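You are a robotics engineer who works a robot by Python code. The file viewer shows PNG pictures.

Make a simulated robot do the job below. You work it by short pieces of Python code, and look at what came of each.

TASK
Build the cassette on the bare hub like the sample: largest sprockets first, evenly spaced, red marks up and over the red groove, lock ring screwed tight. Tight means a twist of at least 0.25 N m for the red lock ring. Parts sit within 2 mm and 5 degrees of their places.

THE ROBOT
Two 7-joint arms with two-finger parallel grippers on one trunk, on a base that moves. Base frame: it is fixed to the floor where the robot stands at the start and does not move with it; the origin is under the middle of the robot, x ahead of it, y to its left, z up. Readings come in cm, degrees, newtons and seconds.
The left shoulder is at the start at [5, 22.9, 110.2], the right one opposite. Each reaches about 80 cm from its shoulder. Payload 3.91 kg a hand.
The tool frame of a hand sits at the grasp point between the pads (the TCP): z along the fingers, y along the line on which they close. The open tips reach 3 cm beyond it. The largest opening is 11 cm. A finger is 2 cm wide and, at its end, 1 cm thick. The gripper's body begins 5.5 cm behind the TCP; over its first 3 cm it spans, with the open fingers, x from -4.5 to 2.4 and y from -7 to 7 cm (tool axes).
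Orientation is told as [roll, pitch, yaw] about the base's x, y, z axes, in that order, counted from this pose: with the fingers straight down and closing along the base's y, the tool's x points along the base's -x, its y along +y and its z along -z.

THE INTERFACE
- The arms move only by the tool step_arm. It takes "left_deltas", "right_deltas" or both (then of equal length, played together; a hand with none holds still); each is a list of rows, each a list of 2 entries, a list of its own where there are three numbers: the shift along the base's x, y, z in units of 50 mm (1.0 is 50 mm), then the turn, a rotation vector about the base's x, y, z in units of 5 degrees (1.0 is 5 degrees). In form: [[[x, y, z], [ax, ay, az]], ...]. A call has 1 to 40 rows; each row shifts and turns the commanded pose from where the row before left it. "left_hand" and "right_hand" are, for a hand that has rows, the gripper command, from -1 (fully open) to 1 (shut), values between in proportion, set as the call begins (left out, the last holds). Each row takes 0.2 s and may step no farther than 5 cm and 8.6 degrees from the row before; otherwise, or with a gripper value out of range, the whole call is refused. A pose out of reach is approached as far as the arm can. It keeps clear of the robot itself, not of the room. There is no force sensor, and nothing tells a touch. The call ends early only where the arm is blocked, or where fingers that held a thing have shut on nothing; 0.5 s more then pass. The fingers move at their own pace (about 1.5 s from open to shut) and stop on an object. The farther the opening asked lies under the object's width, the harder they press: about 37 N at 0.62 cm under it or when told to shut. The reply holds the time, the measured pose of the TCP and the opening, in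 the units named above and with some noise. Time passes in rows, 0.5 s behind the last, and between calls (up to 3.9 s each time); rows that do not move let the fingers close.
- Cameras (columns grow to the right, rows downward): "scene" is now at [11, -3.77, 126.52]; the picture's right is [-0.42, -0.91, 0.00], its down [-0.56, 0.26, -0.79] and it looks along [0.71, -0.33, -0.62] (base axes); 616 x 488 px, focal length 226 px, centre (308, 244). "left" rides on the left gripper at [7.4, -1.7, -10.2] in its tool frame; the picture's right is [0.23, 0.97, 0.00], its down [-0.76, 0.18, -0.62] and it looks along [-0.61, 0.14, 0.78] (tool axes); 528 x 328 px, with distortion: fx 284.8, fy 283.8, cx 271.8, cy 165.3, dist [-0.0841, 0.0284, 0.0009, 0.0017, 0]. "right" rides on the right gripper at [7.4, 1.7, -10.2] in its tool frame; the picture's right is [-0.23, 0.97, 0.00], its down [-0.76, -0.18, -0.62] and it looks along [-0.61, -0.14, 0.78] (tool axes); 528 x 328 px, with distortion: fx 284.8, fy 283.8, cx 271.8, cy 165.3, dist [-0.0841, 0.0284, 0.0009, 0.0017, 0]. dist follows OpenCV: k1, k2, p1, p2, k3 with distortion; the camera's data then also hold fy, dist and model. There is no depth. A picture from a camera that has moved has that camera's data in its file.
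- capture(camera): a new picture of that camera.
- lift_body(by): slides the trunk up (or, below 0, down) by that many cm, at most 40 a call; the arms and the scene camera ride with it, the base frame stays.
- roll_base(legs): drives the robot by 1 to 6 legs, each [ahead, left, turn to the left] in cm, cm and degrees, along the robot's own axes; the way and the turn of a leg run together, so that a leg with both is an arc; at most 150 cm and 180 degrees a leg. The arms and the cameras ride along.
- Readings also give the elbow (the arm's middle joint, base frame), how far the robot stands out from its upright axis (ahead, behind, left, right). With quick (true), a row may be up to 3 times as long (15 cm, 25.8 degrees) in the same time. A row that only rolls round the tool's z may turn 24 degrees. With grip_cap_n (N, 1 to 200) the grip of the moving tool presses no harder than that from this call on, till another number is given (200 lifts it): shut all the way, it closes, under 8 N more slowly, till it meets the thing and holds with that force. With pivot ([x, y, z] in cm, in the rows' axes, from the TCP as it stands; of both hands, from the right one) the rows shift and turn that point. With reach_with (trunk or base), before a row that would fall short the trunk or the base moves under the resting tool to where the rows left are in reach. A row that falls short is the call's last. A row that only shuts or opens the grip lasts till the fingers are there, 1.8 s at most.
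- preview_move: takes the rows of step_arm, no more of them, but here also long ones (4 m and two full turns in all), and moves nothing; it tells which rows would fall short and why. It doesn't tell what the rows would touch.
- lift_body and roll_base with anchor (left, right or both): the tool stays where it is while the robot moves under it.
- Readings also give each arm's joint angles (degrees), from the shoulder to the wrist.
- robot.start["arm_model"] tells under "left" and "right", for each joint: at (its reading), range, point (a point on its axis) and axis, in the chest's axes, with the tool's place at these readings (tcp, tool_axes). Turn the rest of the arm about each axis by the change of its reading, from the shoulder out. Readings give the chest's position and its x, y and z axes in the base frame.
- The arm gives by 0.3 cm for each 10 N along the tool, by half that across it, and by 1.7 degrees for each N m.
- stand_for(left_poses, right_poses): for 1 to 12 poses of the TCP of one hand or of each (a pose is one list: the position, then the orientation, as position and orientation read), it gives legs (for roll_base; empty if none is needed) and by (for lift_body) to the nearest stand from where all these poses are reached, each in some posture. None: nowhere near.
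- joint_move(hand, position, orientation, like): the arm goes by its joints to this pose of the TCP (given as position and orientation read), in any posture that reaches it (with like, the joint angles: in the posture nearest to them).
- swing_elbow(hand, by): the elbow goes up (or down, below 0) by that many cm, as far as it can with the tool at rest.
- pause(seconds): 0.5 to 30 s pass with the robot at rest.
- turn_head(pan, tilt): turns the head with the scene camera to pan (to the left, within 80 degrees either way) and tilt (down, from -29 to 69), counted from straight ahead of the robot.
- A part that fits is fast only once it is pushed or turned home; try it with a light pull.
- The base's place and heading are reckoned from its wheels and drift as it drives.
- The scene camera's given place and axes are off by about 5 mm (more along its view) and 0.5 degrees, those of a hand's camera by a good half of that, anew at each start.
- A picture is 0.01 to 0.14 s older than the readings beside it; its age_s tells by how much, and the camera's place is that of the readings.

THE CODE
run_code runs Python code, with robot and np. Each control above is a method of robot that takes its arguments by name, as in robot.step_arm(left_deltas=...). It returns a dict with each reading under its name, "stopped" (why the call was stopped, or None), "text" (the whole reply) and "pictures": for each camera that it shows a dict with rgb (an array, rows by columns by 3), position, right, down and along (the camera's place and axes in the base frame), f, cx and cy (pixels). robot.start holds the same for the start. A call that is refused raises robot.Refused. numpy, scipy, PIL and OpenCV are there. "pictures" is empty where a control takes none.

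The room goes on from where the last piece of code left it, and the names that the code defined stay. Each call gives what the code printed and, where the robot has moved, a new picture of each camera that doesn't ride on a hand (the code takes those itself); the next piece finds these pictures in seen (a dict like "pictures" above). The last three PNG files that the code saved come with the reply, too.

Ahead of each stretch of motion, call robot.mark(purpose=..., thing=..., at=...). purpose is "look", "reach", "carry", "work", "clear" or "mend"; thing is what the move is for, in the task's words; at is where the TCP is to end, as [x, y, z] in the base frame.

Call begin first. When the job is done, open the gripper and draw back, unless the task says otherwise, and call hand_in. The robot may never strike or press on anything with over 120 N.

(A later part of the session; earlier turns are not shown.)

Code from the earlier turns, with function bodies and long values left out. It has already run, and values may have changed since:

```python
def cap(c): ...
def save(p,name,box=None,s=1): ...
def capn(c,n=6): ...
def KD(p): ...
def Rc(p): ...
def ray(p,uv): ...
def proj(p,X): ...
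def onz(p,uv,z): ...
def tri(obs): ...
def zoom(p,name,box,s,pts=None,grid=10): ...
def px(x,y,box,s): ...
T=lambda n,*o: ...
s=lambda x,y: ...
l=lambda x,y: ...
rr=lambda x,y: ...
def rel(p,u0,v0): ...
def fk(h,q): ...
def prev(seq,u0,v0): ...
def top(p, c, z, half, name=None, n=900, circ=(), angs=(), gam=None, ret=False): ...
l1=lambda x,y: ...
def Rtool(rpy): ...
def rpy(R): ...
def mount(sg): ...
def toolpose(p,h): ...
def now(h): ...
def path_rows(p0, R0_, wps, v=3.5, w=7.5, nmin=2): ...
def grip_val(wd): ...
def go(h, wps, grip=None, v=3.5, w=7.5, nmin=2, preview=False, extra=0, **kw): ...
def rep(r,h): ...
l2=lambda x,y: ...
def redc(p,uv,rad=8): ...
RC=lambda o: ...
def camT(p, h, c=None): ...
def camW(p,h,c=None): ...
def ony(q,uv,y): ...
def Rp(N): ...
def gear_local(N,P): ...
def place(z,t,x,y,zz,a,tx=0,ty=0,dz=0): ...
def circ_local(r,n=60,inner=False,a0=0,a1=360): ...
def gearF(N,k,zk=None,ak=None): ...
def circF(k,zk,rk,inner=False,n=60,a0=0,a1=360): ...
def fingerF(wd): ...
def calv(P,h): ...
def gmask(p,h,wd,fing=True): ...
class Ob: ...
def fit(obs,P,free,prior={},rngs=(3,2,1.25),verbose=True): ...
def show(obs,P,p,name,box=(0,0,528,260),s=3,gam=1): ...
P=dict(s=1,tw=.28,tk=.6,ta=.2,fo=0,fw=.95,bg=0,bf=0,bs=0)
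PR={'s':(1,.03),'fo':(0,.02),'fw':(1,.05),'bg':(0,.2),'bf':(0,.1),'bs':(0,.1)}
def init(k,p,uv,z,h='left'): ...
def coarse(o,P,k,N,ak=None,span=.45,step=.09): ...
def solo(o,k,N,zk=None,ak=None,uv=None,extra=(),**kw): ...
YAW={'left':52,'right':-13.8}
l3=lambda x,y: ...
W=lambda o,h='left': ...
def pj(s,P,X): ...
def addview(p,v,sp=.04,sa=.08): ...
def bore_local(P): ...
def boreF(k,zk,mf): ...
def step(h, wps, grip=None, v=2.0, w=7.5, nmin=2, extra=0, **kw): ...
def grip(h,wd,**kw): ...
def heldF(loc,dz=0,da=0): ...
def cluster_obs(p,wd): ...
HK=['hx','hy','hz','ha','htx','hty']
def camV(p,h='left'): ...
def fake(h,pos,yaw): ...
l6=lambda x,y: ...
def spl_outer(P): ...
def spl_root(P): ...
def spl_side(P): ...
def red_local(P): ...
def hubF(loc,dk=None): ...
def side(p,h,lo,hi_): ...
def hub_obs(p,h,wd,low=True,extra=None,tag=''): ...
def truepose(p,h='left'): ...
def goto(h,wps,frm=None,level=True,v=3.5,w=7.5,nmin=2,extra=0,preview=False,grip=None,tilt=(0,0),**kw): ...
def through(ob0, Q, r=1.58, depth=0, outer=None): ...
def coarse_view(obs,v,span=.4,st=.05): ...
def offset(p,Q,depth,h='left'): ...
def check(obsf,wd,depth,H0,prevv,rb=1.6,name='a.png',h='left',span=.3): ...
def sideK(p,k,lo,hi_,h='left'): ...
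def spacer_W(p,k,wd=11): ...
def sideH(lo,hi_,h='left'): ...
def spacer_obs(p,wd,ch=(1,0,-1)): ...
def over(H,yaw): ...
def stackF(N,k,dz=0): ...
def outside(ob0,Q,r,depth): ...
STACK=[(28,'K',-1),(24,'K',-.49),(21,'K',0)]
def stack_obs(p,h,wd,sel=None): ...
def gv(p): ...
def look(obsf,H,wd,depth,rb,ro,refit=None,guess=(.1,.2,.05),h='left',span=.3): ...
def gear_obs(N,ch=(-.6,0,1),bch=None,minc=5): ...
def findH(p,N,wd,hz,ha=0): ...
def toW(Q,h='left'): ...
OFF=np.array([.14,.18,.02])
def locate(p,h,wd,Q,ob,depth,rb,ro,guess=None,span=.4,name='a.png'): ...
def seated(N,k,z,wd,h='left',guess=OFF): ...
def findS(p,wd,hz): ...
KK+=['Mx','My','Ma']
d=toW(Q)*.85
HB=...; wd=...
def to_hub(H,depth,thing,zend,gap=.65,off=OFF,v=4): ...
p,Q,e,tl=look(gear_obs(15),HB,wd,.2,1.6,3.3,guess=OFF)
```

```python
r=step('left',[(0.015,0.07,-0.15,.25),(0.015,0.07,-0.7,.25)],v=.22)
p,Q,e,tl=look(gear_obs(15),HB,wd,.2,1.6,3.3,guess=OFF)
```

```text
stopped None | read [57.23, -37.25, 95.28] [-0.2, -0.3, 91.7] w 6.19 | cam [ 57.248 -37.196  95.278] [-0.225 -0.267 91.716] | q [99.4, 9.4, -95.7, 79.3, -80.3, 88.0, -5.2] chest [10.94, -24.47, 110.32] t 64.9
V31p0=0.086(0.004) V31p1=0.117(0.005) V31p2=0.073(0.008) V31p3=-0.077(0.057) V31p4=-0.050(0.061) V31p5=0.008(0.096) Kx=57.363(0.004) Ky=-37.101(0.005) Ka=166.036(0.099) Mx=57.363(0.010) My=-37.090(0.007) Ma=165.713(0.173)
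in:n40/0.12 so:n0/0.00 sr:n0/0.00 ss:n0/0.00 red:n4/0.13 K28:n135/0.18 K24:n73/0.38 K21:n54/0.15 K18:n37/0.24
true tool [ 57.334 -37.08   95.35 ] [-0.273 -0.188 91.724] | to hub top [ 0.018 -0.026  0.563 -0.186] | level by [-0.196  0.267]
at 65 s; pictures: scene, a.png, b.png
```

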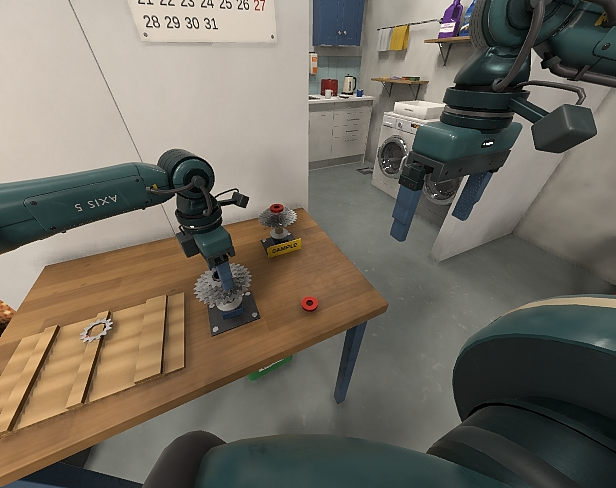

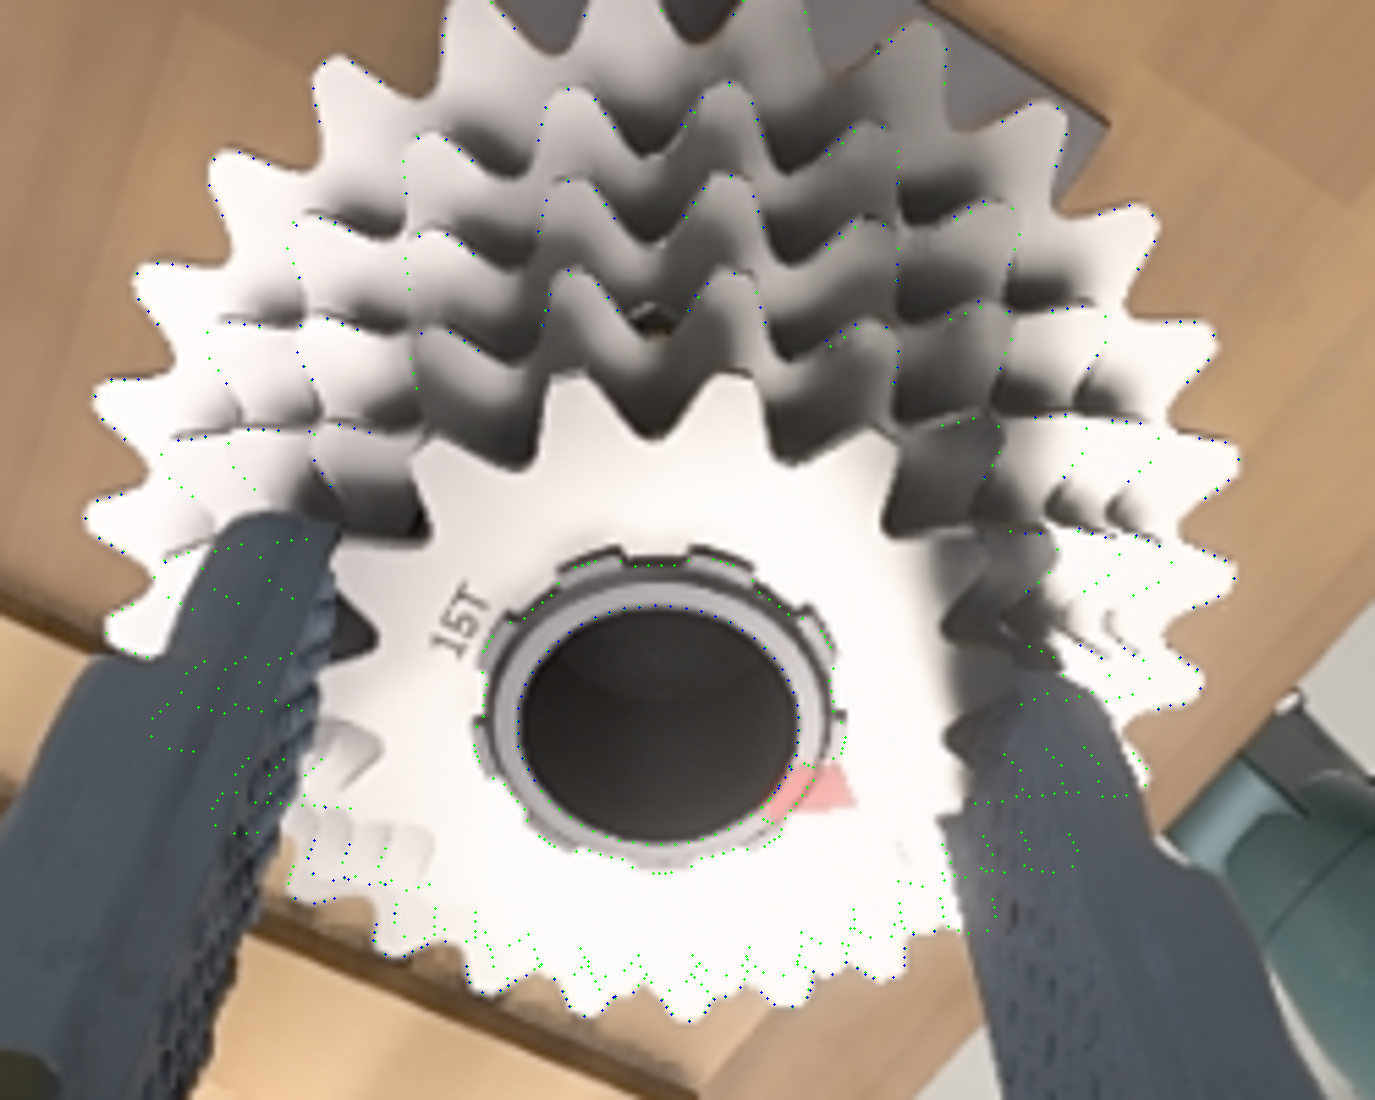

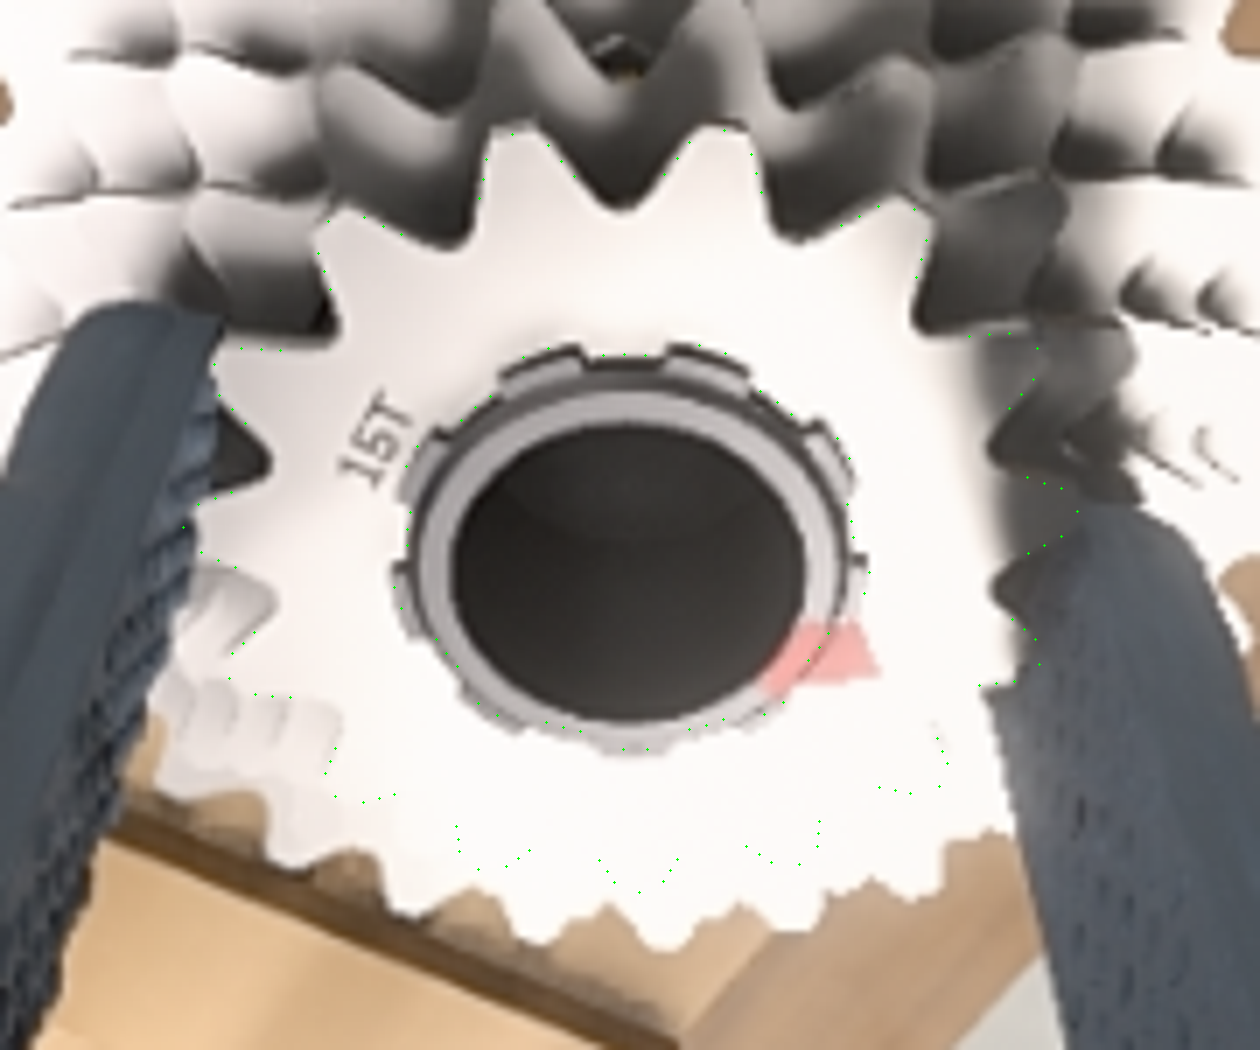

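```python
robot.mark(purpose='clear',thing='15T sprocket',at=[57.3,-37.1,98.3])
r=grip('left',7.2)
p=seated(15,'N',92.75,7.2)
import shutil;shutil.copy('a.png','c.png')
if abs(P['Nz']-92.75)<.12:
    STACK.append((15,'N',0));PR.update(Nx=(P['Hx'],.025),Ny=(P['Hy'],.025),Na=(P['Ha'],.5));KK+=['Nx','Ny','Na']
    robot.mark(purpose='reach',thing='13T sprocket',at=[69.8,-12.2,85.0])
    t,R=toolpose(p,'left')
    r=goto('left',[(t[0],t[1],97.5,91.7),(60,-31.8,98.3,100),(68.2,-15.5,92,124),(69.8,-12.2,87.2,129.1)],level=False,v=4.2)
    p=capn('left');Q,ob=findH(p,13,7.2,-4.85,-15)
```

```text
stopped None | read [57.23, -37.18, 95.11] [-0.2, -0.3, 91.7] w 7.21 | cam [ 57.036 -37.052  95.271] [-0.241 -0.214 91.601] | q [99.4, 9.5, -95.7, 79.7, -80.4, 87.9, -5.1] chest [10.92, -24.45, 110.32] t 65.5
V32p0=0.205(0.004) V32p1=0.055(0.005) V32p2=0.066(0.007) V32p3=0.011(0.055) V32p4=-0.038(0.061) V32p5=-0.006(0.089) Kx=57.363(0.004) Ky=-37.092(0.004) Ka=165.898(0.092) Mx=57.326(0.006) My=-37.102(0.007) Ma=166.056(0.135)
in:n60/0.11 so:n18/0.18 sr:n12/0.15 ss:n6/0.26 red:n16/0.28 K28:n132/0.20 K24:n71/0.24 K21:n49/0.22 K18:n56/0.21
Nx=57.340(0.005) Ny=-37.065(0.012) Nz=92.730(0.023) Na=165.989(0.079)
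N:n65/0.17
stopped None | read [69.93, -12.52, 86.85] [0.3, -0.5, 129.1] w 7.21 | cam [ 69.873 -12.523  87.065] [  0.118  -0.245 129.149] | q [93.0, 41.0, -102.8, 78.1, -85.3, 80.3, -0.6] chest [10.85, -24.42, 110.21] t 67.9
hx=0.336(0.009) hy=-0.119(0.003) hz=-4.703(0.017) ha=-14.919(0.059)
g13:n91/0.21 bore:n44/0.51
at 68 s; pictures: scene, c.png, a.png
```

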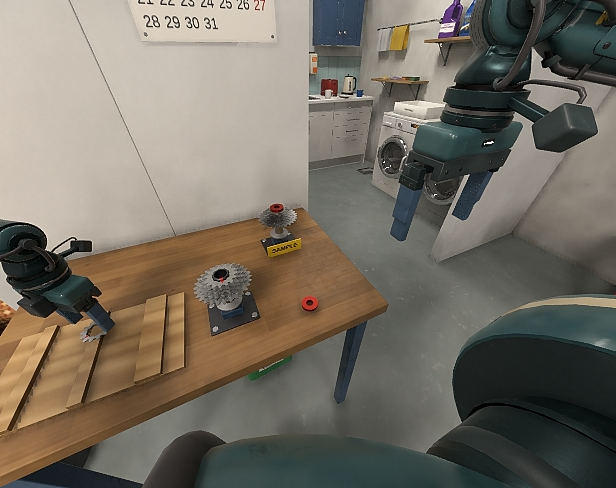

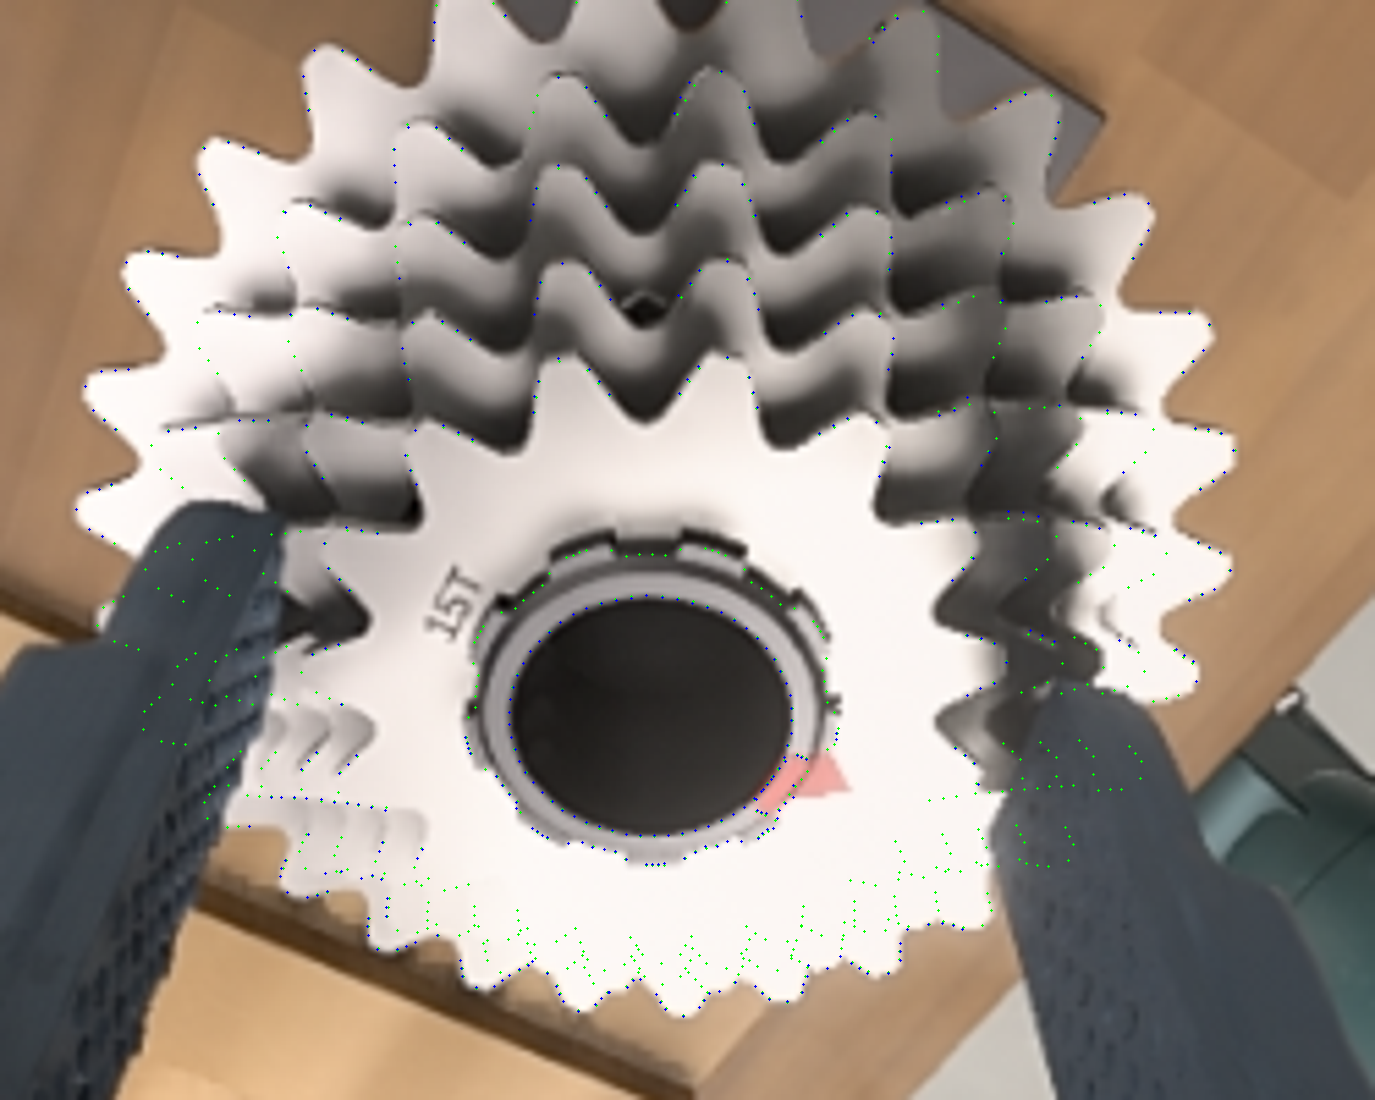

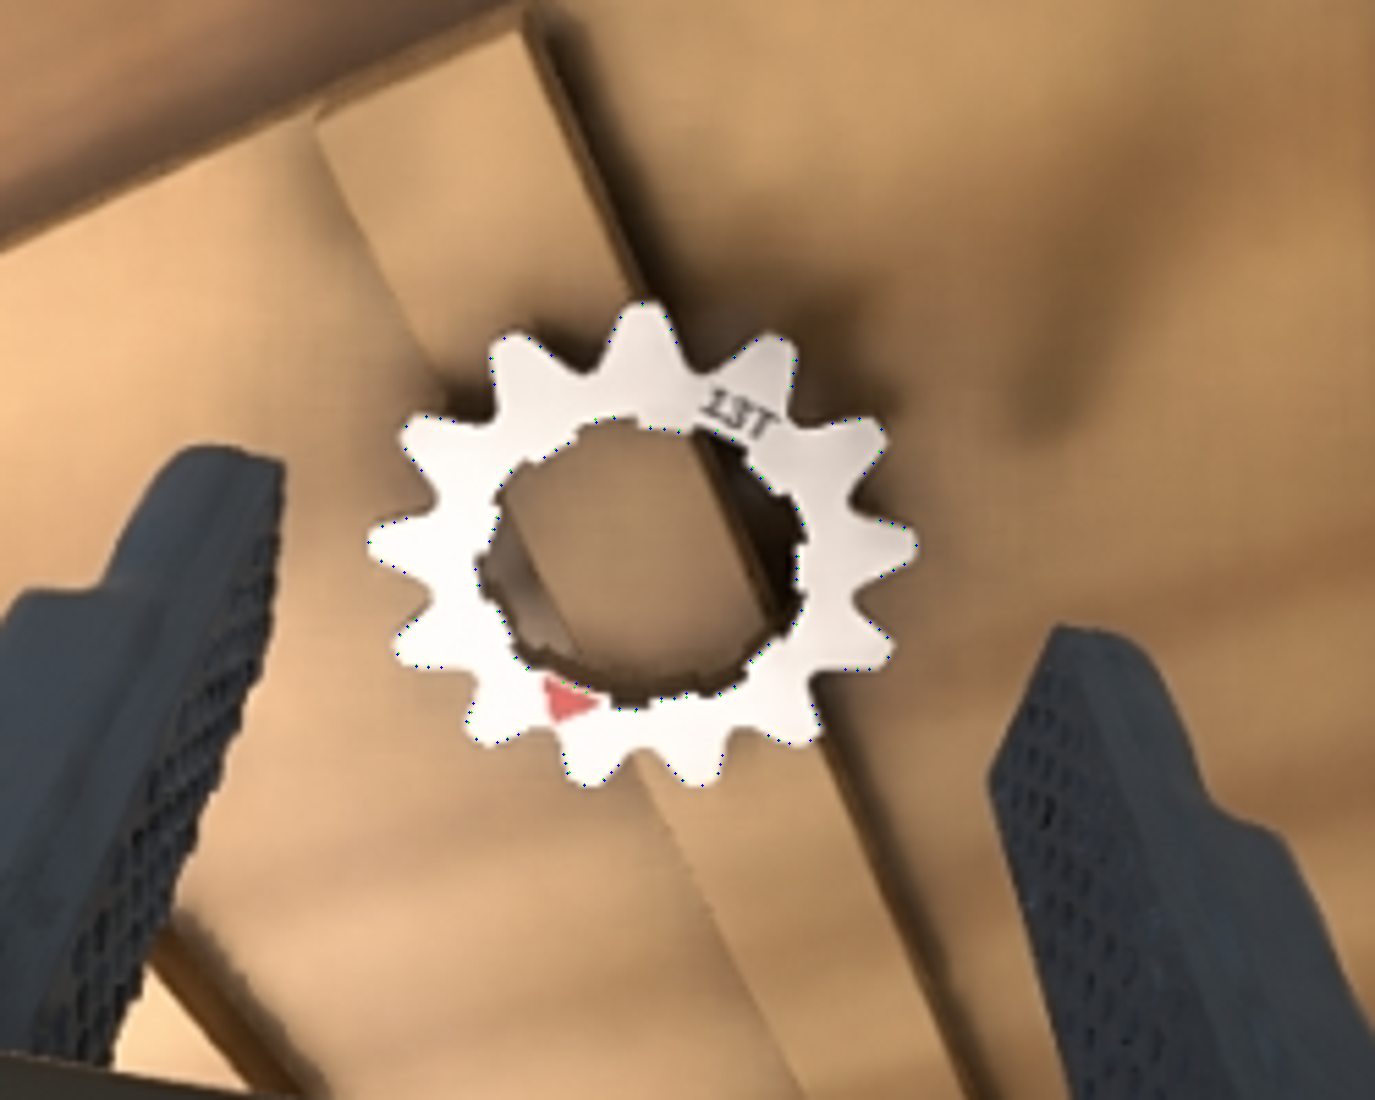

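```python
def gear_obs2(N):
    return lambda p,wd:[Ob(p,'left',heldF(lambda Q:gear_local(N,Q),0,180/N),'H',ch=(0,0,1),wd=wd,bias='bg',name='g%d'%N),Ob(p,'left',heldF(bore_local),'H',ch=(0,0,1),wd=wd,bias='bg',name='bore')]
def findH2(p,N,wd,hz,ha):
    Q,ob=findH(p,N,wd,hz,ha);Q2=dict(Q);ob2=gear_obs2(N)(p,wd);fit(ob2,Q2,['hx','hy','hz','ha'],rngs=(1.5,1.25));return Q2,ob2
Q,ob=findH2(p,13,7.2,-4.7,-15)
d=toW(Q)*.85
r=step('left',[(d[0]*.85,d[1]*.85,-1.3,0),(d[0],d[1],Q['hz']+2.62,0)],v=1.0)
p=capn('left');Q,ob=findH2(p,13,7.2,-2.63,-15)
if -2.76<Q['hz']<-2.5 and abs(Q['hx'])<.25 and abs(Q['hy'])<.2:
    r=grip('left',0,grip_cap_n=35);wd=r['left_grip_width'];p=capn('left');Q,ob=findH2(p,13,wd,Q['hz'],-15);HD=dict(Q);fit(ob,Q,HK)
```

```text
hx=0.336(0.009) hy=-0.119(0.003) hz=-4.703(0.017) ha=-14.919(0.059)
g13:n91/0.21 bore:n44/0.51
hx=0.357(0.008) hy=-0.115(0.003) hz=-4.745(0.015) ha=-14.919(0.054)
g13:n91/0.15 bore:n45/0.20
stopped None | read [69.88, -12.07, 85.16] [0.2, -0.5, 129.0] w 7.21 | cam [ 69.83  -12.01   85.063] [  0.112  -0.306 129.111] | q [91.1, 41.4, -103.3, 78.0, -86.4, 78.2, -0.9] chest [10.85, -24.43, 110.21] t 69.2
hx=-0.052(0.008) hy=0.146(0.003) hz=-2.792(0.013) ha=-14.865(0.054)
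g13:n91/0.17 bore:n43/0.49
hx=-0.034(0.006) hy=0.150(0.003) hz=-2.823(0.011) ha=-14.882(0.050)
g13:n91/0.15 bore:n45/0.17
at 69 s; pictures: scene, a.png
```

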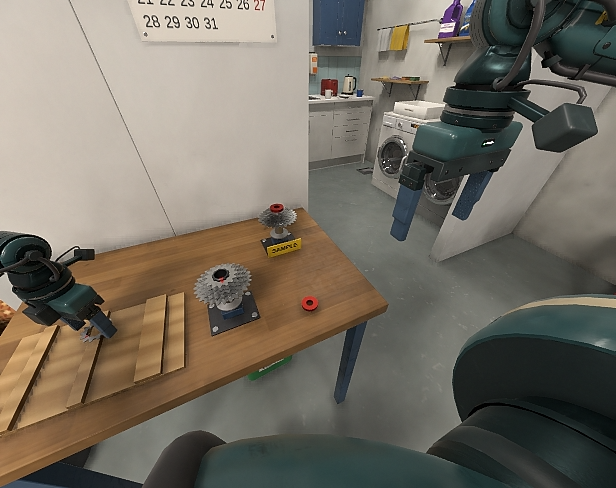

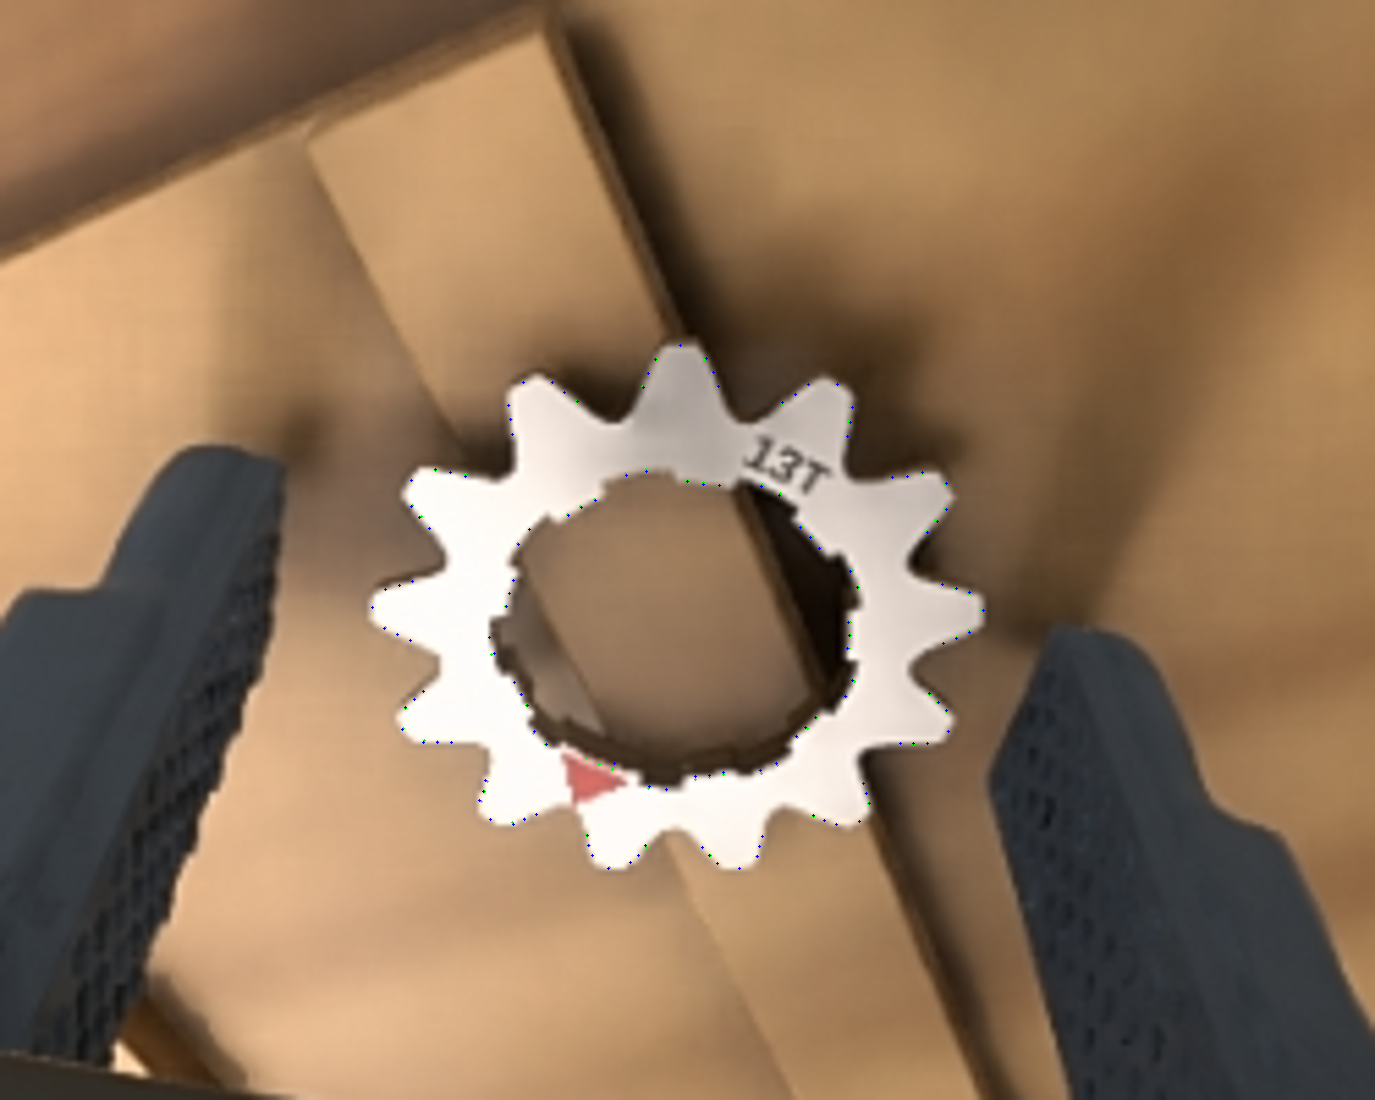

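```python
d=toW(Q)*.7
r=step('left',[(d[0],d[1],-0.18,0)],nmin=1)
p=capn('left');Q,ob=findH2(p,13,7.2,-2.63,-15)
if -2.76<Q['hz']<-2.45:
    r=grip('left',0,grip_cap_n=35);wd=r['left_grip_width'];p=capn('left');Q,ob=findH2(p,13,wd,Q['hz'],-15);HD=dict(Q);fit(ob,Q,HK)
```

```text
stopped None | read [69.79, -12.06, 84.89] [0.1, -0.3, 129.0] w 7.21 | cam [ 69.839 -11.845  85.098] [  0.049  -0.285 129.011] | q [91.0, 41.4, -103.3, 78.2, -86.5, 78.1, -0.8] chest [10.85, -24.42, 110.21] t 69.7
hx=-0.057(0.008) hy=0.056(0.003) hz=-2.671(0.014) ha=-14.878(0.054)
g13:n91/0.21 bore:n44/0.52
hx=-0.038(0.007) hy=0.059(0.003) hz=-2.707(0.012) ha=-14.876(0.053)
g13:n91/0.21 bore:n45/0.20
stopped None | read [69.78, -12.07, 84.88] [0.1, -0.3, 129.0] w 5.4 | cam [ 69.829 -11.852  85.09 ] [  0.052  -0.299 128.993] | q [91.0, 41.3, -103.3, 78.2, -86.5, 78.1, -0.8] chest [10.85, -24.42, 110.21] t 70.9
hx=-0.037(0.010) hy=0.007(0.003) hz=-2.688(0.018) ha=-15.152(0.065)
g13:n69/0.28 bore:n45/0.48
hx=-0.027(0.008) hy=0.009(0.003) hz=-2.707(0.014) ha=-15.159(0.060)
g13:n69/0.24 bore:n45/0.22
hx=-0.038(0.010) hy=0.007(0.003) hz=-2.689(0.019) ha=-15.220(0.069) htx=-0.413(0.209) hty=0.190(0.193)
g13:n69/0.21 bore:n45/0.25
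at 71 s; pictures: scene, a.png
```

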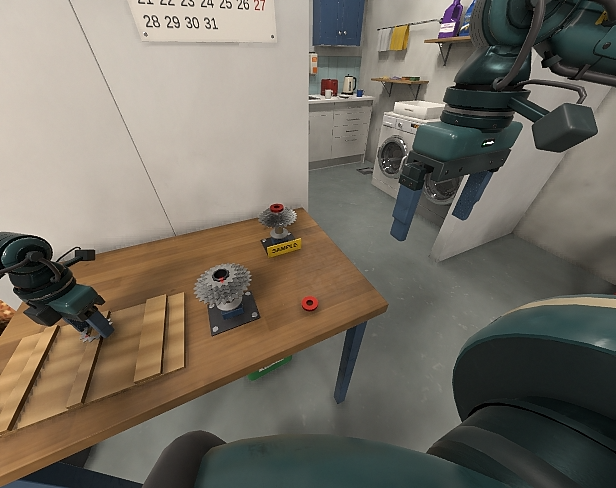

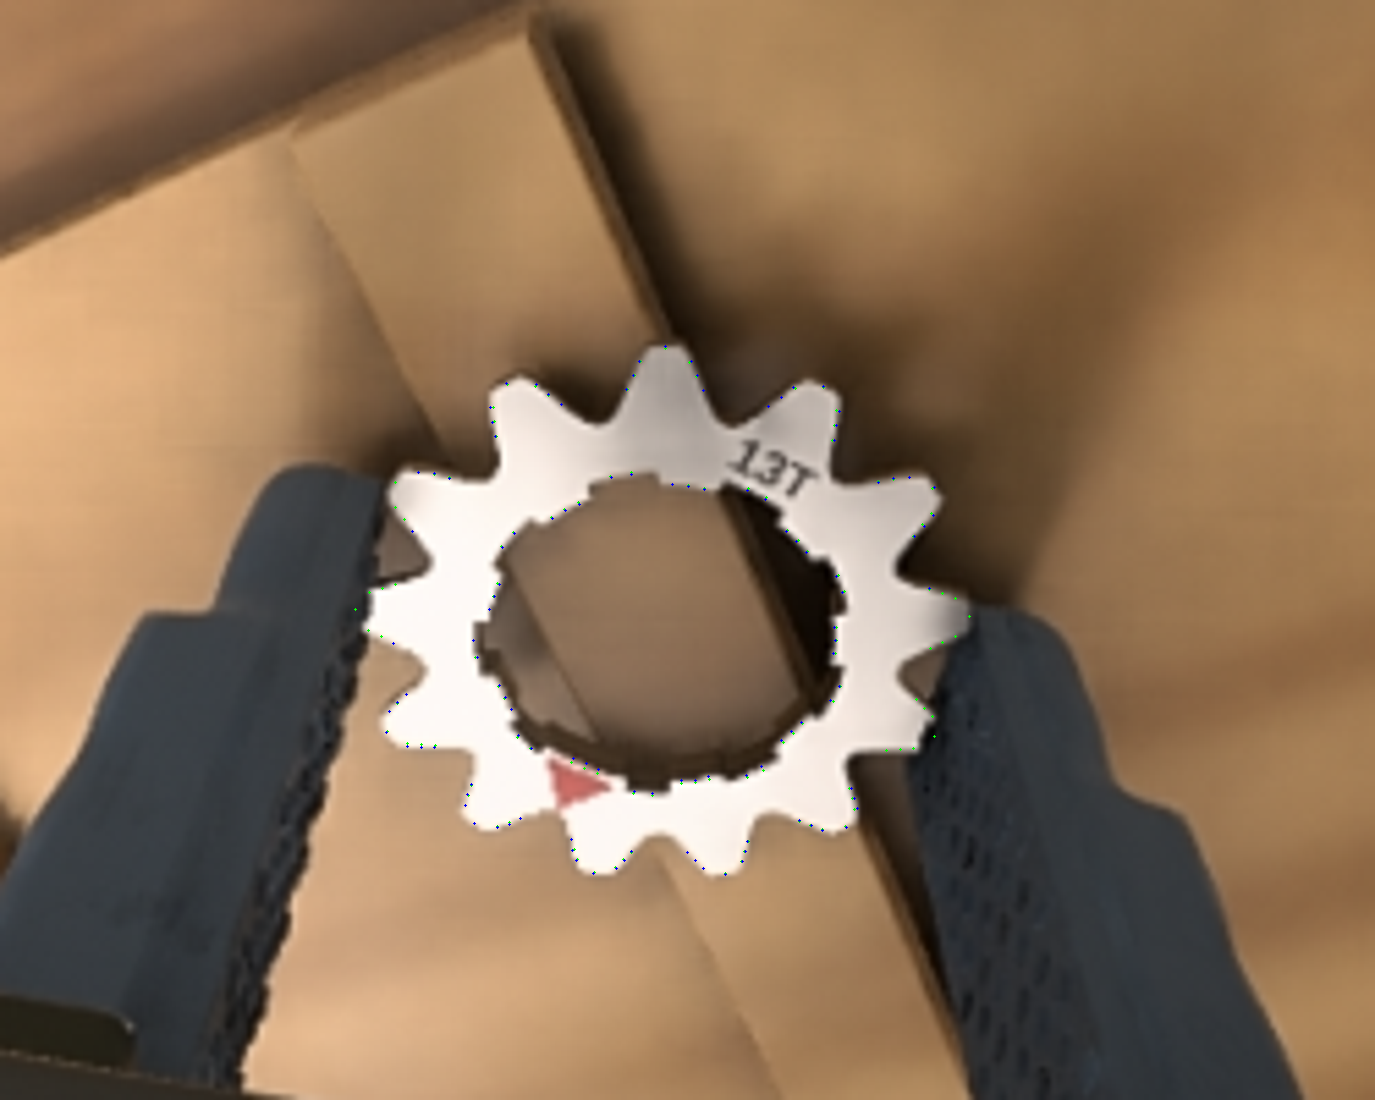

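```python
r=to_hub(HD,.5,'13T sprocket',95.95,gap=.7)
p,Q,e,tl=look(gear_obs2(13),HD,wd,.5,1.6,2.9,guess=OFF,span=.4)
```

```text
stopped None | read [57.39, -37.71, 96.86] [0.2, -0.5, -178.9] w 5.4 | cam [ 57.358 -37.649  97.098] [   0.23    -0.47  -178.707] | q [103.3, 8.3, -98.2, 77.3, -75.3, 86.9, 82.7] chest [10.85, -24.42, 110.21] t 73.5
V33p0=0.111(0.011) V33p1=0.185(0.007) V33p2=-0.031(0.011) V33p3=0.076(0.078) V33p4=-0.051(0.082) V33p5=-0.029(0.090) Kx=57.370(0.005) Ky=-37.077(0.005) Ka=165.970(0.097) Mx=57.394(0.008) My=-37.080(0.010) Ma=166.415(0.162) Nx=57.392(0.011) Ny=-37.063(0.011) Na=166.739(0.244)
in:n34/0.10 so:n12/0.11 sr:n8/0.09 ss:n4/0.21 red:n14/0.16 K28:n91/0.26 K24:n58/0.27 K21:n52/0.24 K18:n44/0.35 K15:n27/0.24
true tool [ 57.469 -37.464  97.067] [   0.155   -0.417 -178.736] | to hub top [-0.117  0.429 -0.708 -0.158] | level by [ 0.164 -0.414]
at 73 s; pictures: scene, a.png, b.png
```

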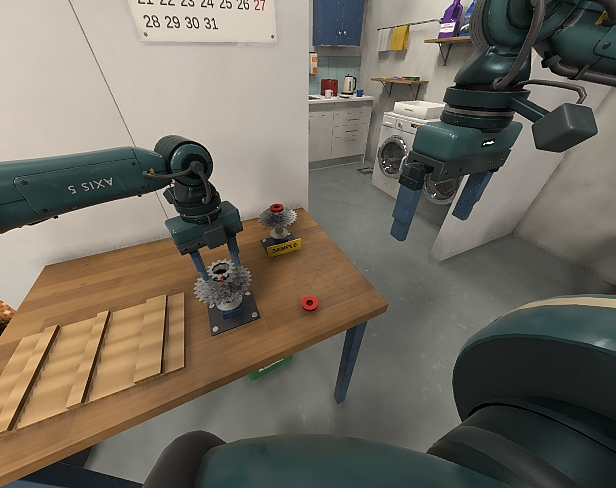

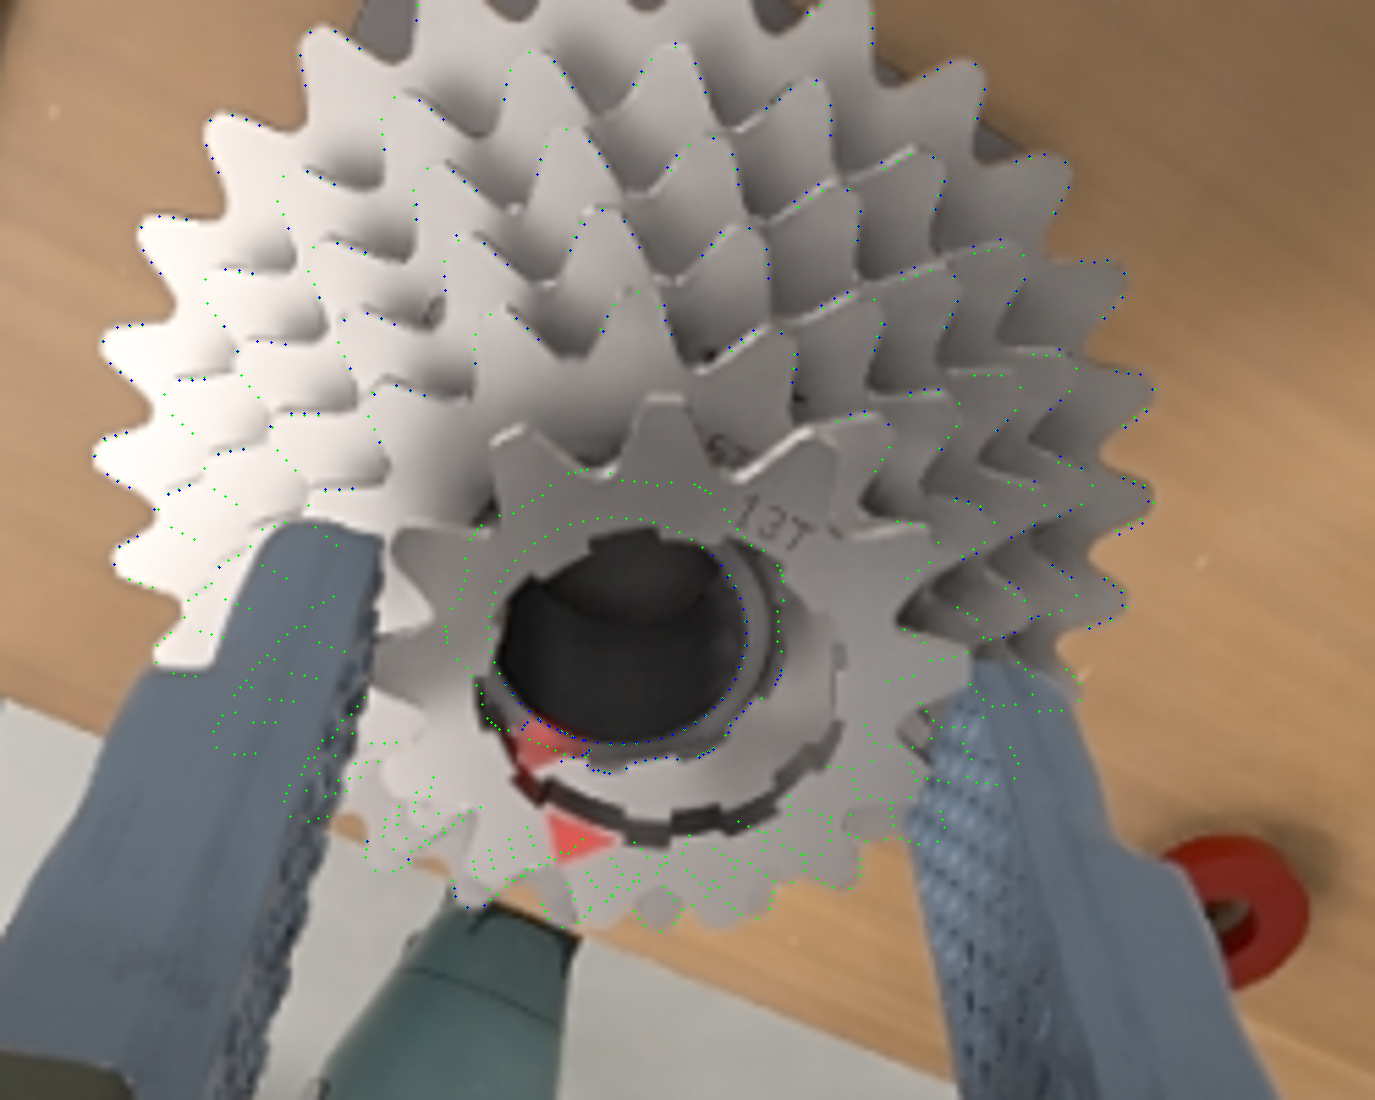

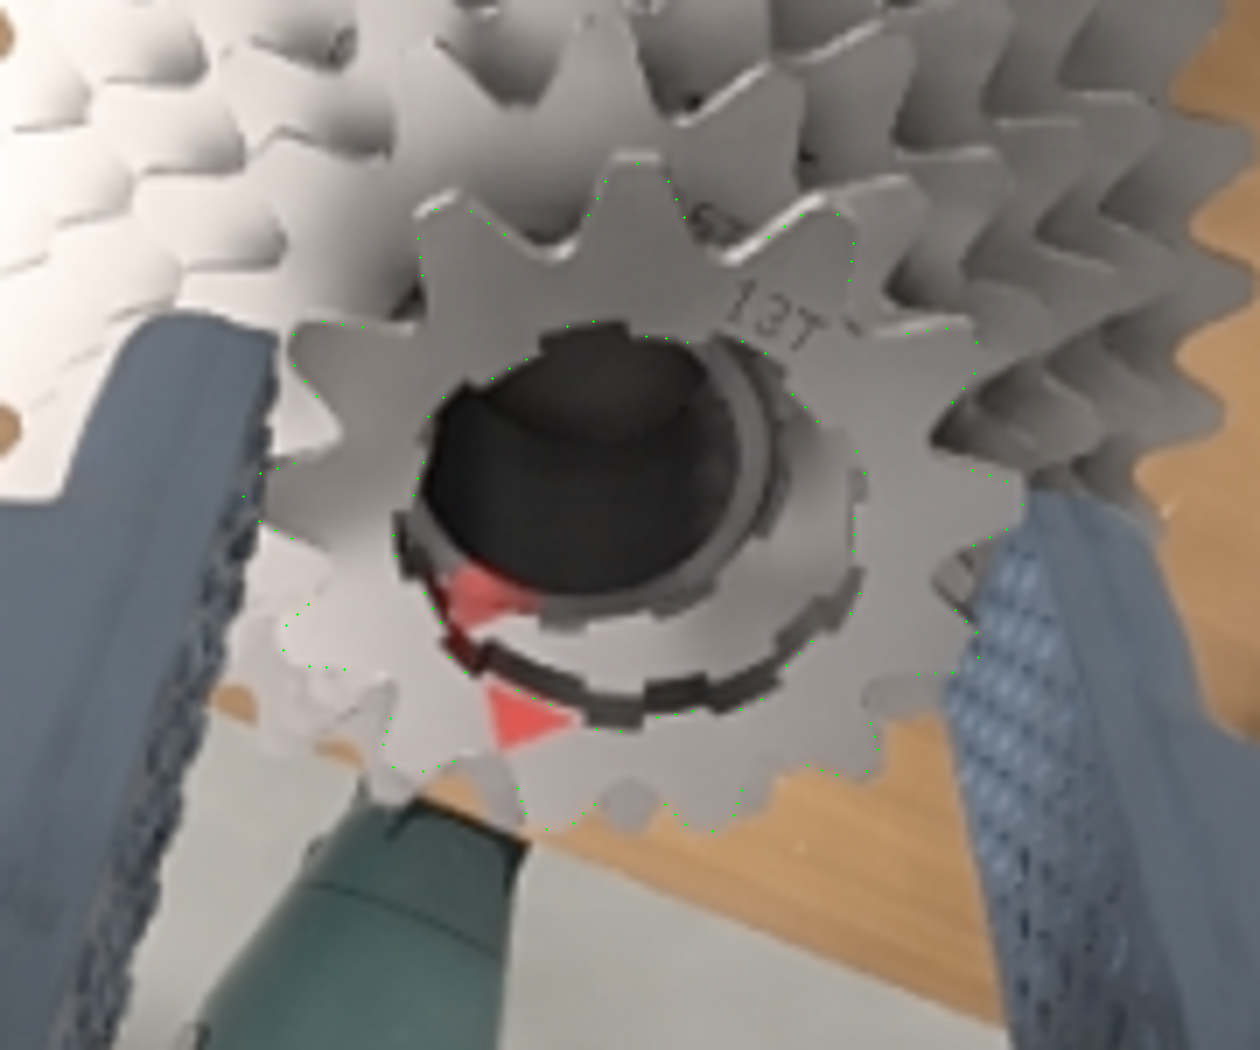

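```python
r=step('left',[(e[0]*.8,e[1]*.8,e[2]*.5,.05,-.1,0),(e[0]*.85,e[1]*.85,e[2]+.08,.1,-.25,-.1)],v=.4)
p,Q,e,tl=look(gear_obs2(13),HD,wd,.5,1.6,2.9,guess=OFF)
```

```text
stopped None | read [57.17, -37.18, 96.2] [-0.2, -0.2, -178.9] w 5.4 | cam [ 57.088 -37.072  96.367] [  -0.165   -0.171 -178.754] | q [103.0, 9.2, -98.8, 79.2, -76.0, 86.2, 83.5] chest [10.86, -24.42, 110.21] t 74.3
V34p0=0.194(0.007) V34p1=0.149(0.005) V34p2=-0.018(0.009) V34p3=-0.016(0.071) V34p4=-0.035(0.067) V34p5=-0.037(0.091) Kx=57.369(0.005) Ky=-37.074(0.004) Ka=165.912(0.095) Mx=57.396(0.007) My=-37.076(0.008) Ma=166.454(0.140) Nx=57.404(0.007) Ny=-37.049(0.012) Na=166.859(0.199)
in:n50/0.08 so:n0/0.00 sr:n4/1.00 ss:n1/0.06 red:n18/0.18 K28:n121/0.23 K24:n56/0.29 K21:n49/0.37 K18:n41/0.28 K15:n27/0.22
true tool [ 57.282 -36.923  96.349] [  -0.149   -0.137 -178.79 ] | to hub top [ 0.055 -0.13   0.01  -0.104] | level by [-0.146 -0.14 ]
at 74 s; pictures: scene, a.png, b.png
```

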